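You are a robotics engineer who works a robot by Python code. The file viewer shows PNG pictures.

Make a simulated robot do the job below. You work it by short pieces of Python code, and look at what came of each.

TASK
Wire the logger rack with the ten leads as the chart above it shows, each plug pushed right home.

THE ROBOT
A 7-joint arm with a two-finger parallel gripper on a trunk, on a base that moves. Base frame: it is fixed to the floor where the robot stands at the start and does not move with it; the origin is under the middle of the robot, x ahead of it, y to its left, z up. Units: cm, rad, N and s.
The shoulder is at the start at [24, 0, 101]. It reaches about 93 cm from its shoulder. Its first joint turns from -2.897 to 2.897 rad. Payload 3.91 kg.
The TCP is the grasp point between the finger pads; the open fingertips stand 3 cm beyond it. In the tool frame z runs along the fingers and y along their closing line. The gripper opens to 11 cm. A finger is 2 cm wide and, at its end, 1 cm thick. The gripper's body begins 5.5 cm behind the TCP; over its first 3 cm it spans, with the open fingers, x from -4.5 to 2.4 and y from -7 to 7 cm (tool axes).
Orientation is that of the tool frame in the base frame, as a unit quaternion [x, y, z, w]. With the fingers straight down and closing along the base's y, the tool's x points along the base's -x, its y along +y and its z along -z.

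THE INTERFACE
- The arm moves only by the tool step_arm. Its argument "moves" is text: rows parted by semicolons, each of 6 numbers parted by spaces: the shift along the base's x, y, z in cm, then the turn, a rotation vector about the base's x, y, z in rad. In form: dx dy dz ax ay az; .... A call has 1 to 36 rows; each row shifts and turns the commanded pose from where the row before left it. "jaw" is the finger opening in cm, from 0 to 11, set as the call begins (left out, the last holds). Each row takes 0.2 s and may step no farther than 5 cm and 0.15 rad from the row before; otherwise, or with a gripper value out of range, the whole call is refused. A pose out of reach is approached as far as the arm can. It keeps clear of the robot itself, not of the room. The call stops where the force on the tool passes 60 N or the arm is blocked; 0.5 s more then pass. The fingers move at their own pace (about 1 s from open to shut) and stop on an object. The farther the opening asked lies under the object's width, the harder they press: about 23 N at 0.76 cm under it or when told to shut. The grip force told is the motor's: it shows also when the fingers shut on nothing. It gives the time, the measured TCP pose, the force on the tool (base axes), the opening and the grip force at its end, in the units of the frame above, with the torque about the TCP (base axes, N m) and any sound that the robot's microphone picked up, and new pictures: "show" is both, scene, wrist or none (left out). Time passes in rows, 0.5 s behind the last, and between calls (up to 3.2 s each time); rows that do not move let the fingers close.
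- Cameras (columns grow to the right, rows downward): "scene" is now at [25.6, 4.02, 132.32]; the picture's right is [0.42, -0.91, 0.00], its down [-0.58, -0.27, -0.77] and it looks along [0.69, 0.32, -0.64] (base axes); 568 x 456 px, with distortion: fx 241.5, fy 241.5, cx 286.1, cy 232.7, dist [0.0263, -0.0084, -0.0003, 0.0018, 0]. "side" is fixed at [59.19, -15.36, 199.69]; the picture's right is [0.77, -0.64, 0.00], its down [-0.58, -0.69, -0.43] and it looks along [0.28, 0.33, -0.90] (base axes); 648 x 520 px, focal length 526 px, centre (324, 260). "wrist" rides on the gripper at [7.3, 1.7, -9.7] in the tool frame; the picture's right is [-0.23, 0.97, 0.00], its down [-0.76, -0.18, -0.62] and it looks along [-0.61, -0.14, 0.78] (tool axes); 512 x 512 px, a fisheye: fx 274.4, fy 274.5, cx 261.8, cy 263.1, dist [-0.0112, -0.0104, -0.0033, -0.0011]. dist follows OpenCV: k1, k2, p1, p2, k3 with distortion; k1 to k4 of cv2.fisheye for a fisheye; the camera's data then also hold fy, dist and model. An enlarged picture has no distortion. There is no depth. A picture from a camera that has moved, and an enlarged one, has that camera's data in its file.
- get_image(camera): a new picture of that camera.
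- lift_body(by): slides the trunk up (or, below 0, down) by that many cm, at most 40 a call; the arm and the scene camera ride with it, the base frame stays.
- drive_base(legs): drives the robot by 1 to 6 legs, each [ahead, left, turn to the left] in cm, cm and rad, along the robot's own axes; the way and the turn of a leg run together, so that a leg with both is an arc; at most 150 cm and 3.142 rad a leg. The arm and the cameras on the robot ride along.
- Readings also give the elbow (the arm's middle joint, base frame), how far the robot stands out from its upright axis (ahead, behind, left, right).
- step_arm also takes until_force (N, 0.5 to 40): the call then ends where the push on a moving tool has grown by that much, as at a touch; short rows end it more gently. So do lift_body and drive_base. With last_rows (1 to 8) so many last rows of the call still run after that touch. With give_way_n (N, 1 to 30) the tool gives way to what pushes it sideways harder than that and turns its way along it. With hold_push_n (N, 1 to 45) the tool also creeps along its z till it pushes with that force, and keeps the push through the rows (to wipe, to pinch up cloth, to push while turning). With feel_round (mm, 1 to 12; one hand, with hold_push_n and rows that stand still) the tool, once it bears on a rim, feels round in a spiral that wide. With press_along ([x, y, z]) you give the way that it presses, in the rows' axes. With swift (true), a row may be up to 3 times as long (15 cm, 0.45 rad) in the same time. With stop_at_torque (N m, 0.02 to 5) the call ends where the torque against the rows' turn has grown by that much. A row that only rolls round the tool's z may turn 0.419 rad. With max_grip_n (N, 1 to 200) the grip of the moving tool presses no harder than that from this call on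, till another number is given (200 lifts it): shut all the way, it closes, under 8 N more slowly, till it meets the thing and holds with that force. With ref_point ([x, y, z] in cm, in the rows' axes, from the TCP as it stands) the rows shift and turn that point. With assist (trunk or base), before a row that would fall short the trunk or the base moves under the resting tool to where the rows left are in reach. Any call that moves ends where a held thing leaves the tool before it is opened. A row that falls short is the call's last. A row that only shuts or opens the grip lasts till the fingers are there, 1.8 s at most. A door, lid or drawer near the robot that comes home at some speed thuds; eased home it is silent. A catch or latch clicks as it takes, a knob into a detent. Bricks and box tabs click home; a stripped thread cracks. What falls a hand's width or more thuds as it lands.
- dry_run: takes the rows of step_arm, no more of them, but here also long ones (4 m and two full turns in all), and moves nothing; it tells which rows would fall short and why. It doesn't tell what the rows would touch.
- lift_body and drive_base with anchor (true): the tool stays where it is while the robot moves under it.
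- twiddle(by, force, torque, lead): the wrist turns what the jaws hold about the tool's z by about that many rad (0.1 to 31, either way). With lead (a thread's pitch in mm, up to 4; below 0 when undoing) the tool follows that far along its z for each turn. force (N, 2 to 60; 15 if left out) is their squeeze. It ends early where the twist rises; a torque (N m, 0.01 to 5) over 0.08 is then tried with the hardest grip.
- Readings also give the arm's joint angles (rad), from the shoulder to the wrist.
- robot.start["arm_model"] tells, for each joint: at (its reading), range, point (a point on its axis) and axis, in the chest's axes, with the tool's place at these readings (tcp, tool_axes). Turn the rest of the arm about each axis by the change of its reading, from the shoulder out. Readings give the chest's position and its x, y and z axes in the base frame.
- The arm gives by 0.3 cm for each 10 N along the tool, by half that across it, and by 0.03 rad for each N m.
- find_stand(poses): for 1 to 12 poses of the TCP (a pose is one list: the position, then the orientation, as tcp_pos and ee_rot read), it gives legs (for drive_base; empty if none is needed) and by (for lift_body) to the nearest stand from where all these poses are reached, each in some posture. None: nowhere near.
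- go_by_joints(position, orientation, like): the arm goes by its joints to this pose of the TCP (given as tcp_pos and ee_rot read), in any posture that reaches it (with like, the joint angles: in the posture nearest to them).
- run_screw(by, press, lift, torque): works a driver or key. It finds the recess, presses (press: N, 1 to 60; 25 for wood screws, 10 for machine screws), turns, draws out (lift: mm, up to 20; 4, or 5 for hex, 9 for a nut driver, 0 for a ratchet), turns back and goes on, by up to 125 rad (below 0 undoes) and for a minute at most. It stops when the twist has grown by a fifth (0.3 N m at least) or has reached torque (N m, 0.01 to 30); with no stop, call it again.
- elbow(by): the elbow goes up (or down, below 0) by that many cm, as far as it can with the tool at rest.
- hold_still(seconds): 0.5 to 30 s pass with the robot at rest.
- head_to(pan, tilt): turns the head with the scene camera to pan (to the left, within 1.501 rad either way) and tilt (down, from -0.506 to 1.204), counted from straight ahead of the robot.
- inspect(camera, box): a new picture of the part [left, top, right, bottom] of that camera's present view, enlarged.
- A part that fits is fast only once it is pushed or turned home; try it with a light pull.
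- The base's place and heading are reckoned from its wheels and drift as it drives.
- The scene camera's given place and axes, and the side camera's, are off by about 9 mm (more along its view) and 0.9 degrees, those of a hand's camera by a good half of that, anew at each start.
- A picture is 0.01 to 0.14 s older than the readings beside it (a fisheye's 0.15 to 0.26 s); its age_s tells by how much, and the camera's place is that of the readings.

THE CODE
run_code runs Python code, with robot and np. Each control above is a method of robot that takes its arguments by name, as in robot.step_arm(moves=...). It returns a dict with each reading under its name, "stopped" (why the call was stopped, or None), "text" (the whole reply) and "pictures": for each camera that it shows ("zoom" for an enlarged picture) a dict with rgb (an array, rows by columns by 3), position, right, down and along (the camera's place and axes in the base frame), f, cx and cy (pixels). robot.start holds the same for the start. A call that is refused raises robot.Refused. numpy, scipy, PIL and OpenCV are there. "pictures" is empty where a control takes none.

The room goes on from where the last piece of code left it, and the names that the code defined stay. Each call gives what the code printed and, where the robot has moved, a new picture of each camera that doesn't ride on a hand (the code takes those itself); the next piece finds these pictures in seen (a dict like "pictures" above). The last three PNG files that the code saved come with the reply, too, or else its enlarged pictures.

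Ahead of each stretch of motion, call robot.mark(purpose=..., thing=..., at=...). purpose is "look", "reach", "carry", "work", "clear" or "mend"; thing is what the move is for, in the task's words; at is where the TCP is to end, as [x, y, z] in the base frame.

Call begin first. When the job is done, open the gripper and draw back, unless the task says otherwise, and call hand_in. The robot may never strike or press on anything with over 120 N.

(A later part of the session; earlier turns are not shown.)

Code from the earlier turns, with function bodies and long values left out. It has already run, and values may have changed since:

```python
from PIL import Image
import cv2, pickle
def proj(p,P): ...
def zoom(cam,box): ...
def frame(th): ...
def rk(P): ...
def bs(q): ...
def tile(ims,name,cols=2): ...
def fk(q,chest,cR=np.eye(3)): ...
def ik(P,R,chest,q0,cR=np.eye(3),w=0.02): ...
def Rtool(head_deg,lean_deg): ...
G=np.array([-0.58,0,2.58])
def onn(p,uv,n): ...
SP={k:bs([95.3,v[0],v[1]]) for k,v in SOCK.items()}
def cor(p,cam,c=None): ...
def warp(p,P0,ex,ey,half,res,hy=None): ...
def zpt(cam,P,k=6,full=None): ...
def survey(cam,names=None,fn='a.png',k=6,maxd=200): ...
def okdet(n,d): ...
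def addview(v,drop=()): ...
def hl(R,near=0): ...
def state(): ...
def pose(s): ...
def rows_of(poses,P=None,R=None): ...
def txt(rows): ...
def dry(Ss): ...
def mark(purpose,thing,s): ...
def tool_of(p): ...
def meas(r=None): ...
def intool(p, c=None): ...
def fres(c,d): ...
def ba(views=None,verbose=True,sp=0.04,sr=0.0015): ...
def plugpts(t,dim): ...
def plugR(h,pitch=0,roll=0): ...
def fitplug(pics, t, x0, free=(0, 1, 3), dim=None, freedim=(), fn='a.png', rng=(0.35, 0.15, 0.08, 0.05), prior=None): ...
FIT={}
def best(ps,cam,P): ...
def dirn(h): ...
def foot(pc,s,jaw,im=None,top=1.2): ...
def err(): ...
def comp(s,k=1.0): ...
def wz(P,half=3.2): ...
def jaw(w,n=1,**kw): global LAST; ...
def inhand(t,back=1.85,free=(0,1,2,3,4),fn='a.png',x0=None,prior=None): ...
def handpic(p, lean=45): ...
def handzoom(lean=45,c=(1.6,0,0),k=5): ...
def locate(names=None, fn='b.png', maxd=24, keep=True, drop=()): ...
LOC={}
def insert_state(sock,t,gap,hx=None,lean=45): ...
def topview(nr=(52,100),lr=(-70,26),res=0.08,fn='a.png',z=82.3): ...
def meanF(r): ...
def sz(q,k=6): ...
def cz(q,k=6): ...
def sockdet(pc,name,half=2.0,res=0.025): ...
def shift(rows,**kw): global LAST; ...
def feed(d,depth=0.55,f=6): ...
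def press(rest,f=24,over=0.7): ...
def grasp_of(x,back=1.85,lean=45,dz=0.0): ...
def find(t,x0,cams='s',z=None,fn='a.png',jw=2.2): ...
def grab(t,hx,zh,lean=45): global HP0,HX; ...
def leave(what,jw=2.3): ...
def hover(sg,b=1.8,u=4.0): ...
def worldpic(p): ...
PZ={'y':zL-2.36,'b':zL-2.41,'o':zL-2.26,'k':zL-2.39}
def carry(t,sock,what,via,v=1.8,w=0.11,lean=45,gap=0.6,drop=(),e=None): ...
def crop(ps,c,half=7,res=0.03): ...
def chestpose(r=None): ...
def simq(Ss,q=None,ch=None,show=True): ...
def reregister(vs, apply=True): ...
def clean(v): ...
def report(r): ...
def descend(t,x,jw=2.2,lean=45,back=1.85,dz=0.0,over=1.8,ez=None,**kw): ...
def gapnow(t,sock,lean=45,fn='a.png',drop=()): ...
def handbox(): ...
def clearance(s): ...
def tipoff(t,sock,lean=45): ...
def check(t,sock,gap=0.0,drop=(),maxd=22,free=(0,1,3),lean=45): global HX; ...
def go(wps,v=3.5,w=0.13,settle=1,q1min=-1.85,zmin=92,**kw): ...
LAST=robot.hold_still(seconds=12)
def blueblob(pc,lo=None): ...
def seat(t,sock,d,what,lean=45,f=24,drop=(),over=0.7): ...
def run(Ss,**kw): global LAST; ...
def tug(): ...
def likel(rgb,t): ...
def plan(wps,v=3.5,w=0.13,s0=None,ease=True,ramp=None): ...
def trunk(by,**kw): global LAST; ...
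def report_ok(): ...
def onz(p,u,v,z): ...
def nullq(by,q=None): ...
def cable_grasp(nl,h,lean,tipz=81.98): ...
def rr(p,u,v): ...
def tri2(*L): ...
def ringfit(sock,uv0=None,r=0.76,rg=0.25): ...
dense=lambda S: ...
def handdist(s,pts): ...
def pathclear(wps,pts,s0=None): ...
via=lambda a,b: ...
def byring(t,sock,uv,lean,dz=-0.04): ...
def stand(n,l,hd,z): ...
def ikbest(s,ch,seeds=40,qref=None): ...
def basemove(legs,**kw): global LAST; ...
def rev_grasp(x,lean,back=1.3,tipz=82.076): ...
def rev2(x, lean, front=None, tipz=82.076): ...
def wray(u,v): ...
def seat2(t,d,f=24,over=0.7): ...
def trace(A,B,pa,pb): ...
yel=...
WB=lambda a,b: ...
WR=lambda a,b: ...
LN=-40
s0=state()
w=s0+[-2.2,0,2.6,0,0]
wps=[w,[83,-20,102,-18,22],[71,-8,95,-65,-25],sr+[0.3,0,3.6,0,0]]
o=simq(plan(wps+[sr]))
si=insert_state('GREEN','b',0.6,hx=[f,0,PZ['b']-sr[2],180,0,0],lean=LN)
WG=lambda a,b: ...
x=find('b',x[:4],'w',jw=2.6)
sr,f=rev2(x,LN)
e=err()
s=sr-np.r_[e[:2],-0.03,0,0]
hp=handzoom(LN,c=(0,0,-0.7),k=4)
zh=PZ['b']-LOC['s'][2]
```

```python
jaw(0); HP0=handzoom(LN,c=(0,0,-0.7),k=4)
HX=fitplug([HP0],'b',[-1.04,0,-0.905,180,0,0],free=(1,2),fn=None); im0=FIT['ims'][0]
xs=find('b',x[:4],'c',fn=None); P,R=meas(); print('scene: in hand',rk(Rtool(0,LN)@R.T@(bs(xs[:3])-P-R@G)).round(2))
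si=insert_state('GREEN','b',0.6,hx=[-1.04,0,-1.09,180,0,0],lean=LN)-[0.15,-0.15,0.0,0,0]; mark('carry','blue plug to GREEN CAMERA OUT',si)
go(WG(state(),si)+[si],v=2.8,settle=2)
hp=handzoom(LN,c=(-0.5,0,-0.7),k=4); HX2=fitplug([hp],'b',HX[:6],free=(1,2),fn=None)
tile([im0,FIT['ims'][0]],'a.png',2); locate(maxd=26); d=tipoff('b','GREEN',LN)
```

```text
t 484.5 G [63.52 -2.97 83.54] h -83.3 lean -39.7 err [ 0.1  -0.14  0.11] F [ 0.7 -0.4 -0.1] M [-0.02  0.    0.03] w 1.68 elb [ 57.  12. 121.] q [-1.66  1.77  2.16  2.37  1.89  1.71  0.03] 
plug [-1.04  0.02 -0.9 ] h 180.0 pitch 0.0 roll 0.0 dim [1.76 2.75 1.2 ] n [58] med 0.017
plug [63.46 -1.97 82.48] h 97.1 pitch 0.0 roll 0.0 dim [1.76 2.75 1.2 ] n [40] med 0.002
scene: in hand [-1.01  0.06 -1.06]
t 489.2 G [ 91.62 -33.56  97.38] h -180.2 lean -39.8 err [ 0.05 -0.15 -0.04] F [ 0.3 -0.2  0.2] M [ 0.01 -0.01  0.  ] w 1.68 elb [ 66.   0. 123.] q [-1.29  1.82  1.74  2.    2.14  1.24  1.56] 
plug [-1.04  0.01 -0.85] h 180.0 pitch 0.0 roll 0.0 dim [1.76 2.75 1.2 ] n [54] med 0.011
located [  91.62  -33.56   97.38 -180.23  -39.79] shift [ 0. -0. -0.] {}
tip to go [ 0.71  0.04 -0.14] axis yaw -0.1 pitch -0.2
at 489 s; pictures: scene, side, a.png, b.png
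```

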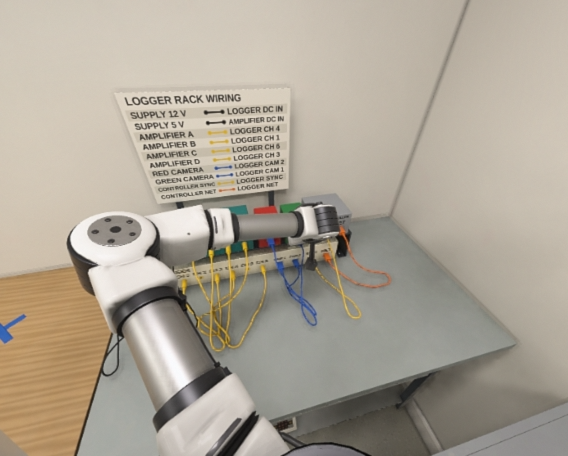

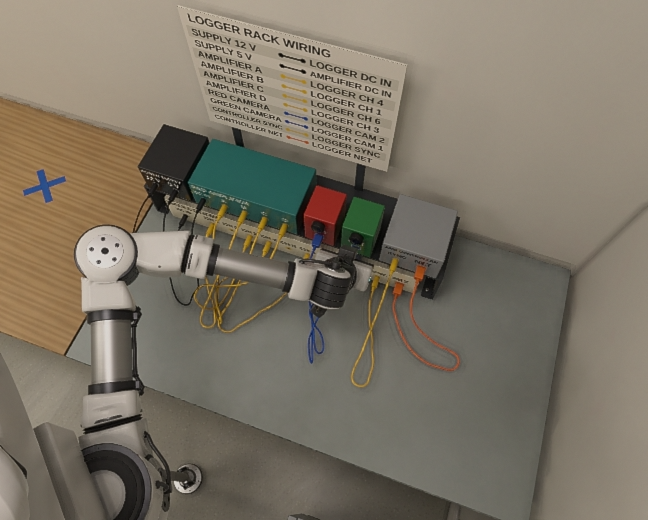

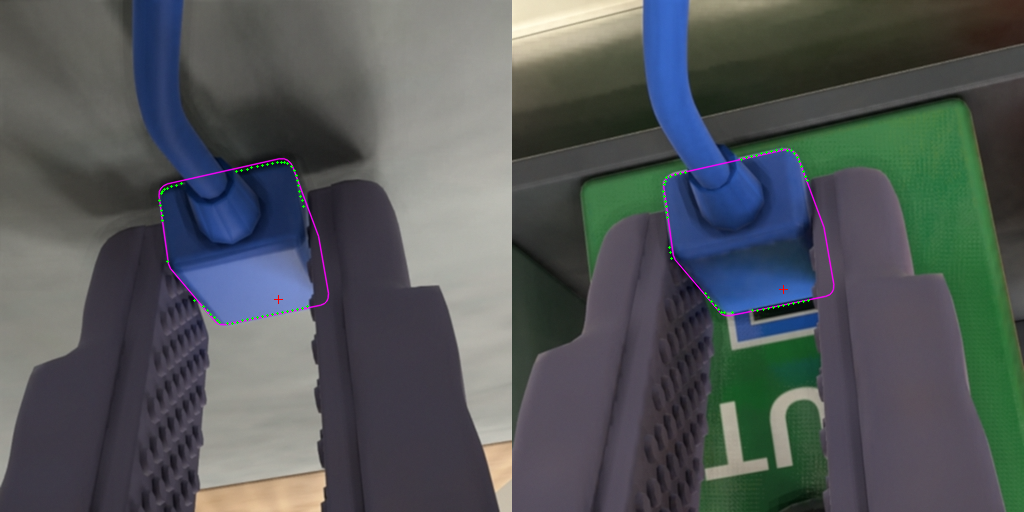

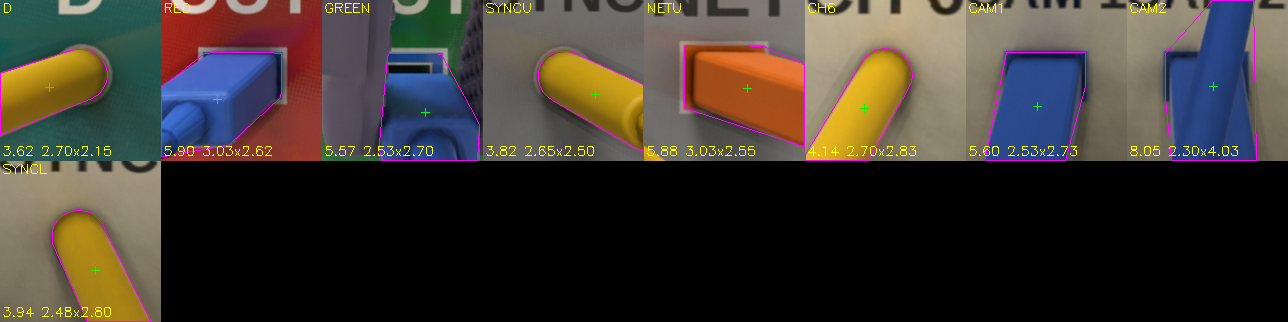

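```python
hp=handzoom(LN,c=(-1.2,0,-0.7),k=6); big=cv2.resize(hp['rgb'].astype(np.uint8),None,fx=2,fy=2,interpolation=cv2.INTER_CUBIC)
P,R=meas(); Rh=R@Rtool(0,LN).T; g=P+R@G
def tohand(X): return (X-g)@Rh
for a_,b_ in((0.98,0.57),(1.1,0.69),(0.63,0.26)):
    Q=np.array([SP['GREEN']+bs([0,i*a_,j*b_]) for i,j in((1,1),(1,-1),(-1,-1),(-1,1))]); cv2.polylines(big,[(proj(hp,tohand(Q))*2*16).astype(np.int32)],True,(255,255,0),1,cv2.LINE_AA,4)
Image.fromarray(big).save('a.png')
h3=fitplug([hp],'b',[-1.04,0,-0.87,180,0,0],free=(0,1,2),fn='b.png',prior=[.05,.01,.01,.0005,.001,.001,.01,.01,.01])
```

```text
plug [-1.04  0.01 -0.86] h 180.0 pitch 0.0 roll 0.0 dim [1.76 2.75 1.2 ] n [53] med 0.007
at 489 s; pictures: a.png, b.png
```

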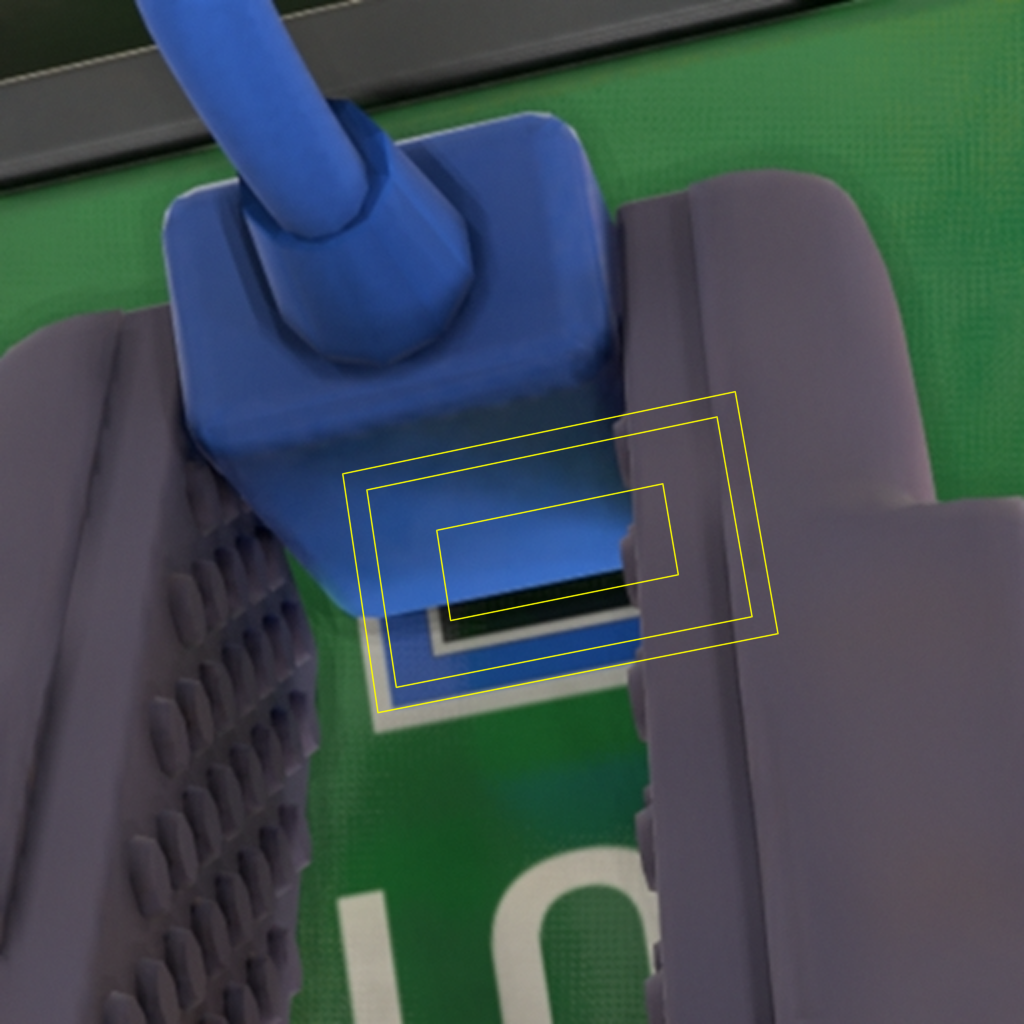

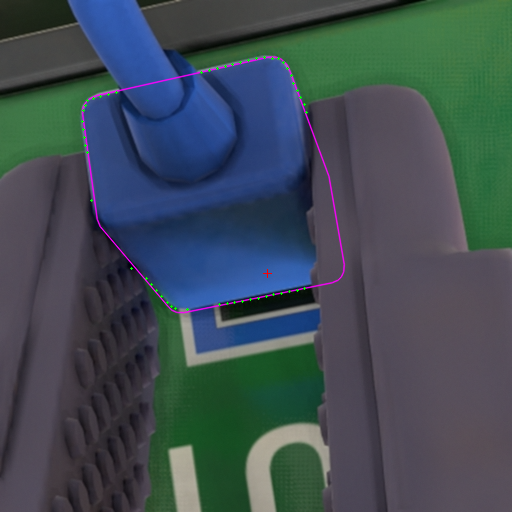

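```python
mark('work','blue plug into GREEN CAMERA OUT',state()+[1.7,0,0,0,0])
r=feed(np.array([0.7,0.0,-0.08]),0.45,f=7)
hp=handzoom(LN,c=(-1.2,0,-0.7),k=6); tile([hp],'a.png',1)
```

```text
t 491.0 G [ 92.66 -33.5   97.4 ] h -180.3 lean -39.6 err [-0.05 -0.09  0.07] F [-4.9  0.6 -0.9] M [0.03 0.12 0.04] w 1.68 elb [ 66.  -0. 123.] q [-1.27  1.82  1.75  1.96  2.13  1.22  1.58]
at 491 s; pictures: scene, side, a.png
```

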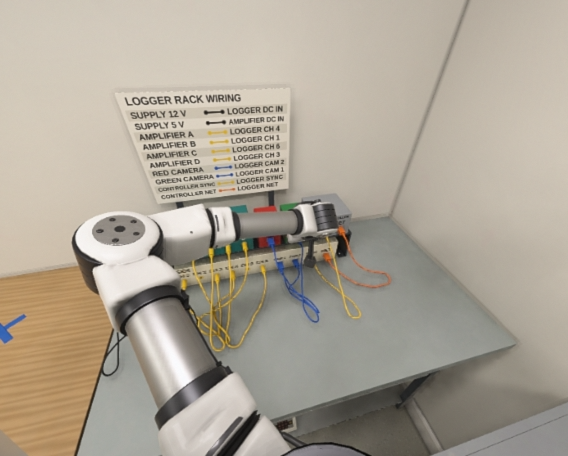

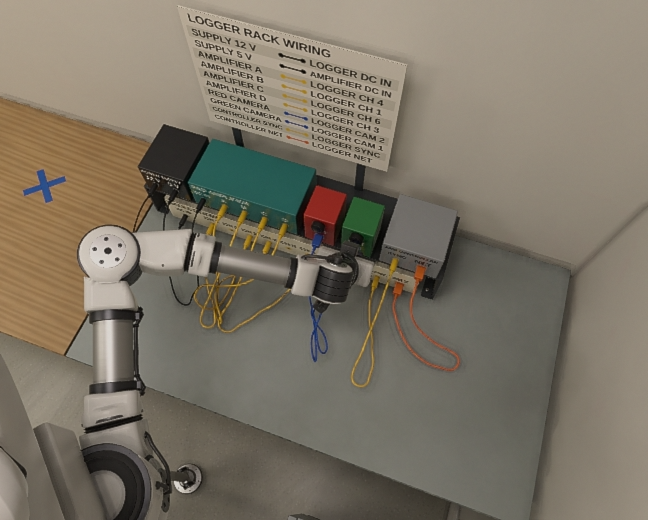

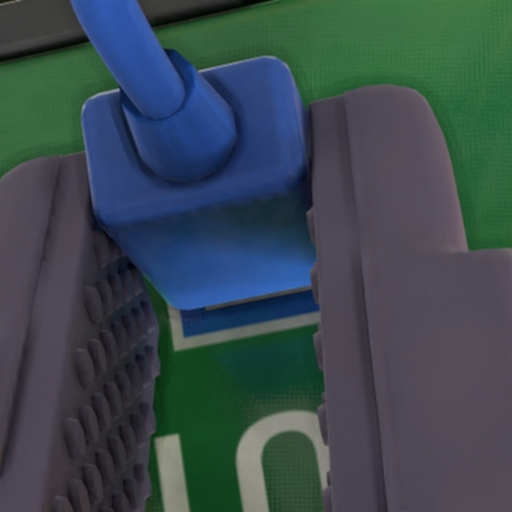

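```python
r=press(0.6,20,0.7)
if 'heard' in r['text']: tug()
hp=handzoom(LN,c=(-1.2,0,-0.7),k=6); tile([hp],'a.png',1)
```

```text
t 492.4 G [ 93.22 -33.53  97.36] h -180.3 lean -38.7 err [-0.77 -0.12  0.06] F [-19.8   2.8  -0.1] M [0.07 0.4  0.09] w 1.68 elb [ 66.  -1. 123.] q [-1.26  1.81  1.75  1.93  2.1   1.21  1.61] 
  > heard: snap
t 493.9 G [ 93.3  -33.47  97.37] h -180.2 lean -39.6 err [ 0.18 -0.06  0.05] F [-2.3  0.4  0.3] M [0.02 0.08 0.  ] w 1.68 elb [ 66.  -1. 123.] q [-1.27  1.81  1.75  1.94  2.12  1.21  1.6 ] 
pull [-2.79   0.813 -0.21 ]
t 495.0 G [ 93.34 -33.51  97.19] h -180.2 lean -40.0 err [ 0.47 -0.11 -0.16] F [4.4 0.4 0.1] M [ 0.   -0.07 -0.01] w 1.68 elb [ 66.  -0. 123.] q [-1.27  1.82  1.76  1.95  2.13  1.22  1.59] 
pull [ 4.349  0.327 -0.7  ]
at 495 s; pictures: scene, side, a.png
```

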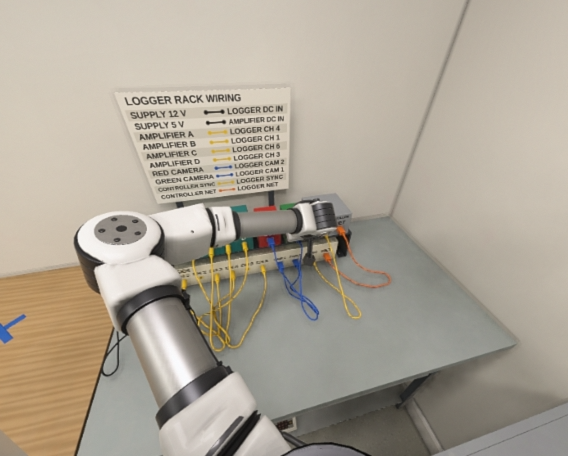

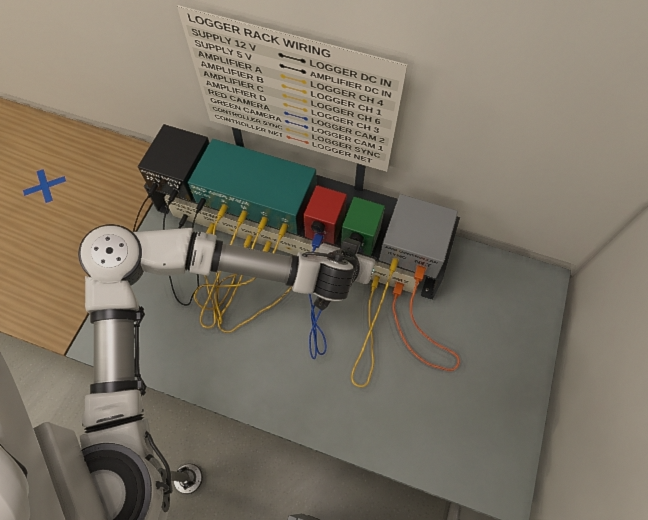

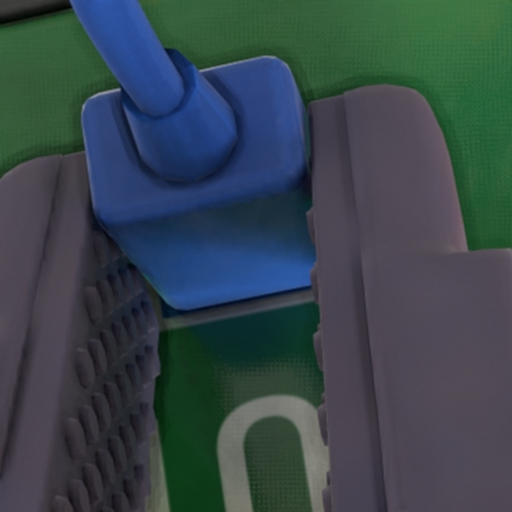

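```python
s0=state(); end=np.array([67,-52,102,-160,-10]); mark('clear','blue plug in GREEN CAMERA OUT',end)
wps=[s0+[-2.4,0,2.5,0,0],[82,-37,104,-176,-32],end]; simq(plan(wps)); pathclear(wps,yel)
jaw(2.7); go(wps,v=3.2,settle=2,jaw=5.0)
```

```text
sim end q [-0.75  1.88  1.54  1.92  1.41  1.6   0.94] elbow [ 69. -18. 126.] | min q1 -1.32 max q4 2.13 min elbow z 124 max|q5| 2.11 max|q6| 1.61 max|q7| 1.57 max err 0.02
least room body, wrist, box, camera, fingers: [ 7.2 11.8 12.5 12.1  5.7] [0 0 0 0 0] 20
t 496.2 G [ 93.36 -33.51  97.19] h -180.2 lean -40.0 err [ 0.48 -0.1  -0.16] F [ 0.9  0.  -0.1] M [0.   0.   0.02] w 2.7 elb [ 66.  -0. 123.] q [-1.27  1.81  1.76  1.95  2.13  1.21  1.59] 
t 499.3 G [ 67.25 -52.19 101.9 ] h -160.2 lean -9.5 err [ 0.27 -0.17 -0.1 ] F [0.5 0.1 0.4] M [-0.01  0.01  0.03] w 5.0 elb [ 70. -18. 125.] q [-0.75  1.84  1.52  1.91  1.43  1.63  0.95]
at 499 s; pictures: scene, side
```

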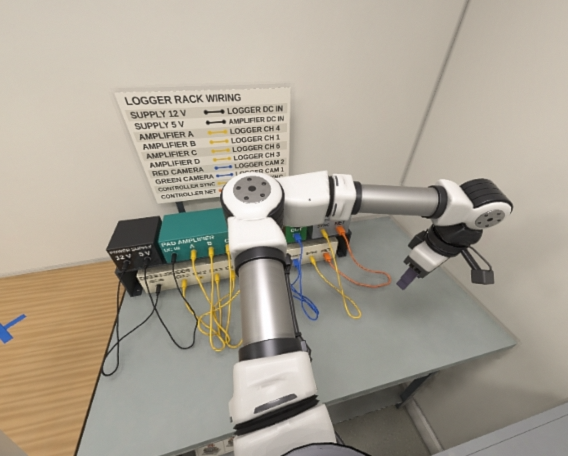

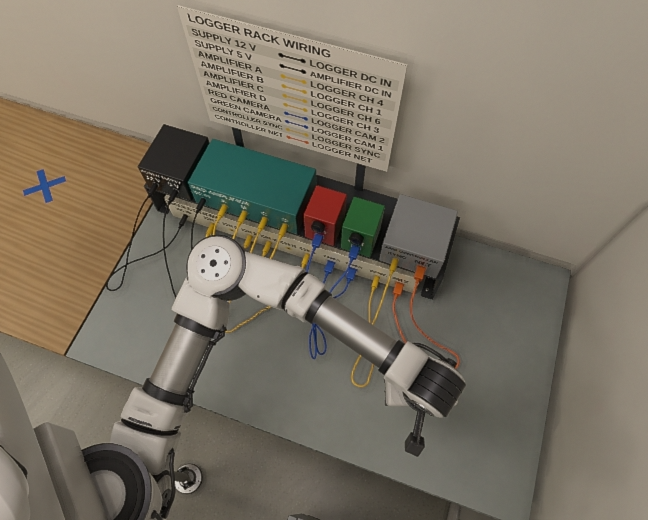

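```python
tile([sz([93,8,91],6),sz([93,-11,91],6),sz([93,-29,91],6),sz([93,-44,91],6)],'a.png',2)
tile([zoom('side',[170,0,415,180]),cz([92,5,91],5)],'b.png',2)
ims=[]
for nme in ['12V','5V','ADC','A','B','C','D','RED','GREEN','SYNCU','NETU','DC','CH1','CH3','CH4','CH6','CAM1','CAM2','SYNCL','NETL']:
    p=sz(rk(SP[nme])-[1,0,0],6); u,v=proj(p,SP[nme]-bs([1,0,0])).astype(int); im=p['rgb'][v-75:v+75,u-75:u+75].astype(np.uint8); im=cv2.resize(im,None,fx=1.6,fy=1.6,interpolation=cv2.INTER_CUBIC); cv2.putText(im,nme,(3,232),0,0.6,(255,255,255),2); ims.append(im)
tile(ims,'c.png',5)
```

```text
at 499 s; pictures: a.png, b.png, c.png
```

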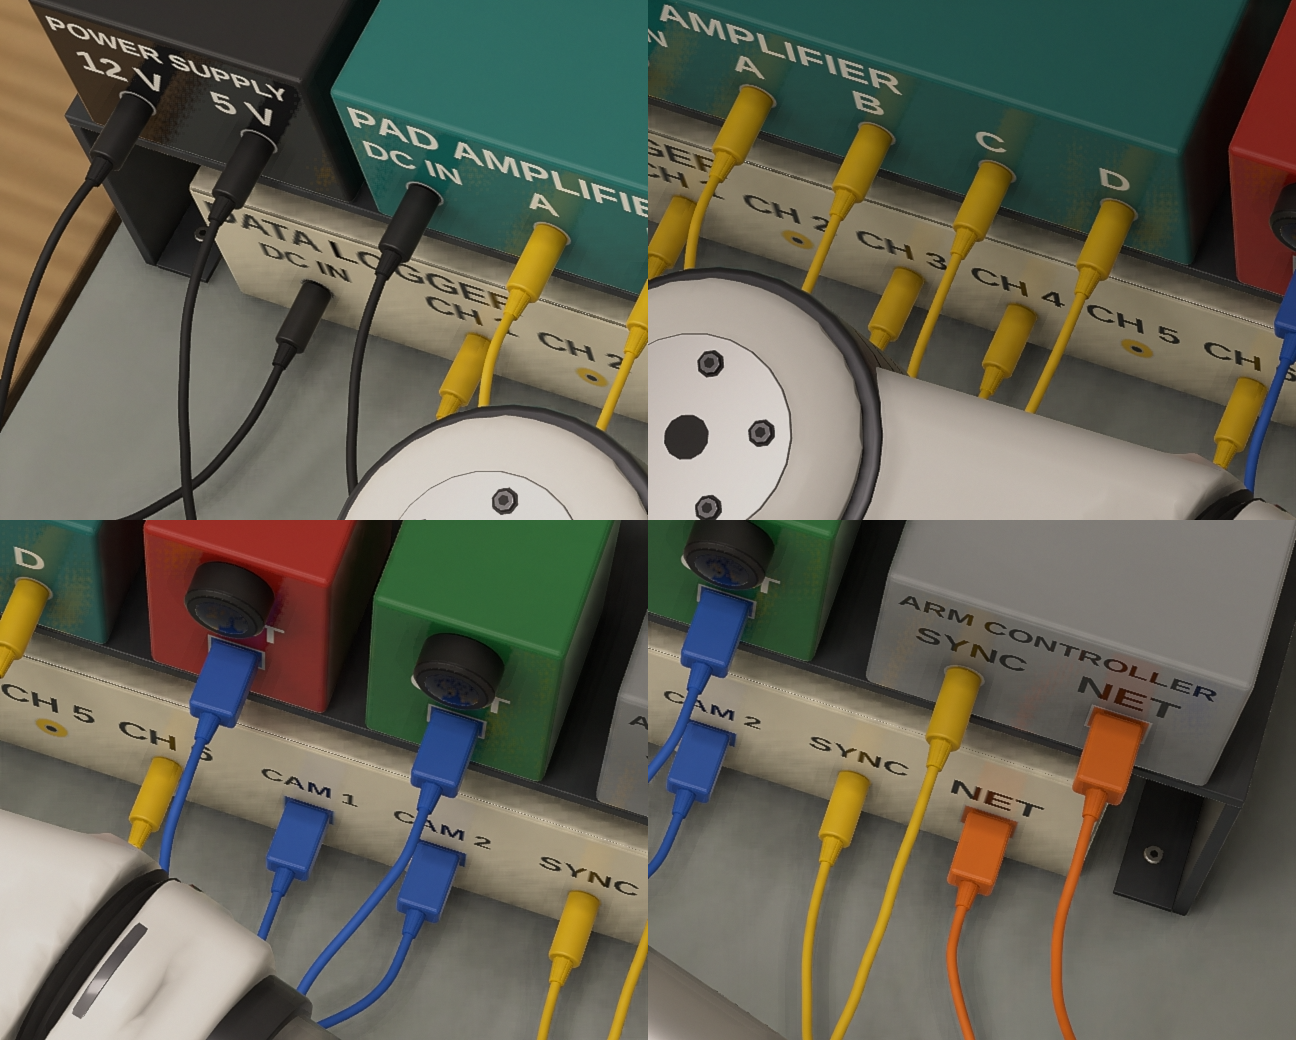

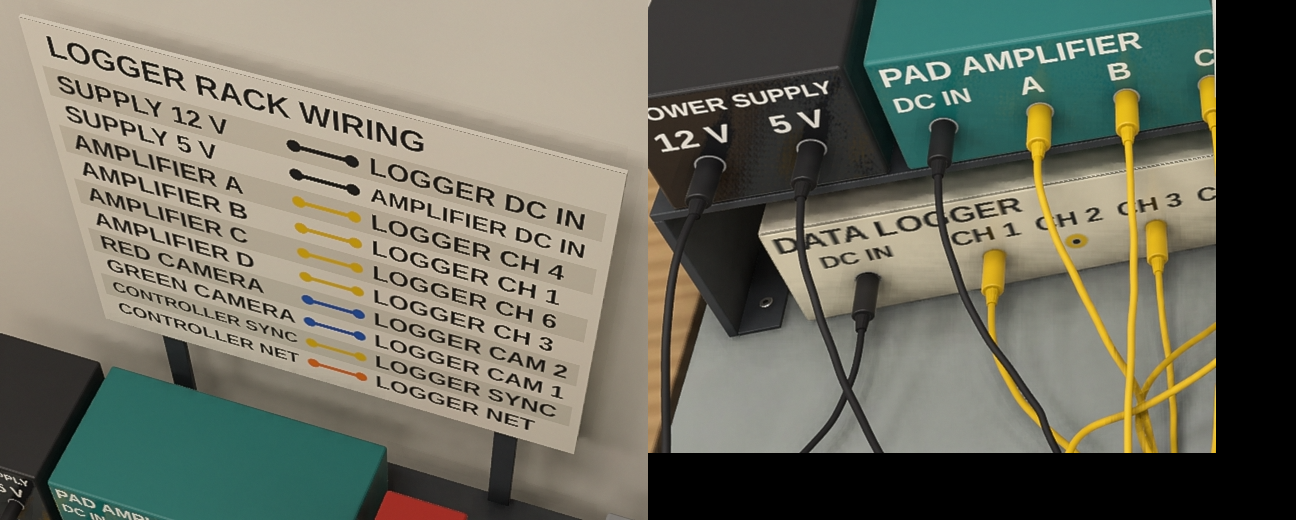

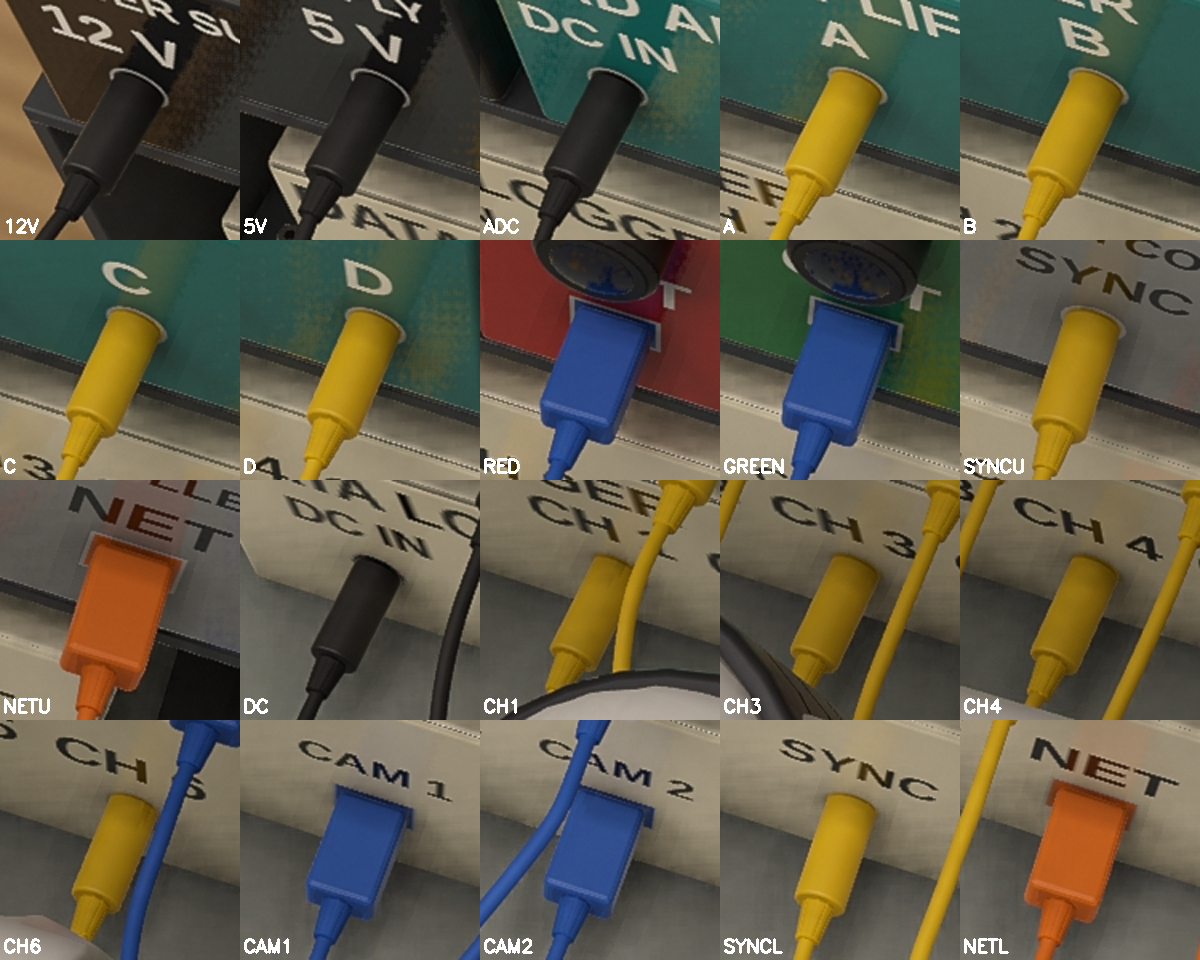

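Request:
hand_in()

```text
Handed in.
```

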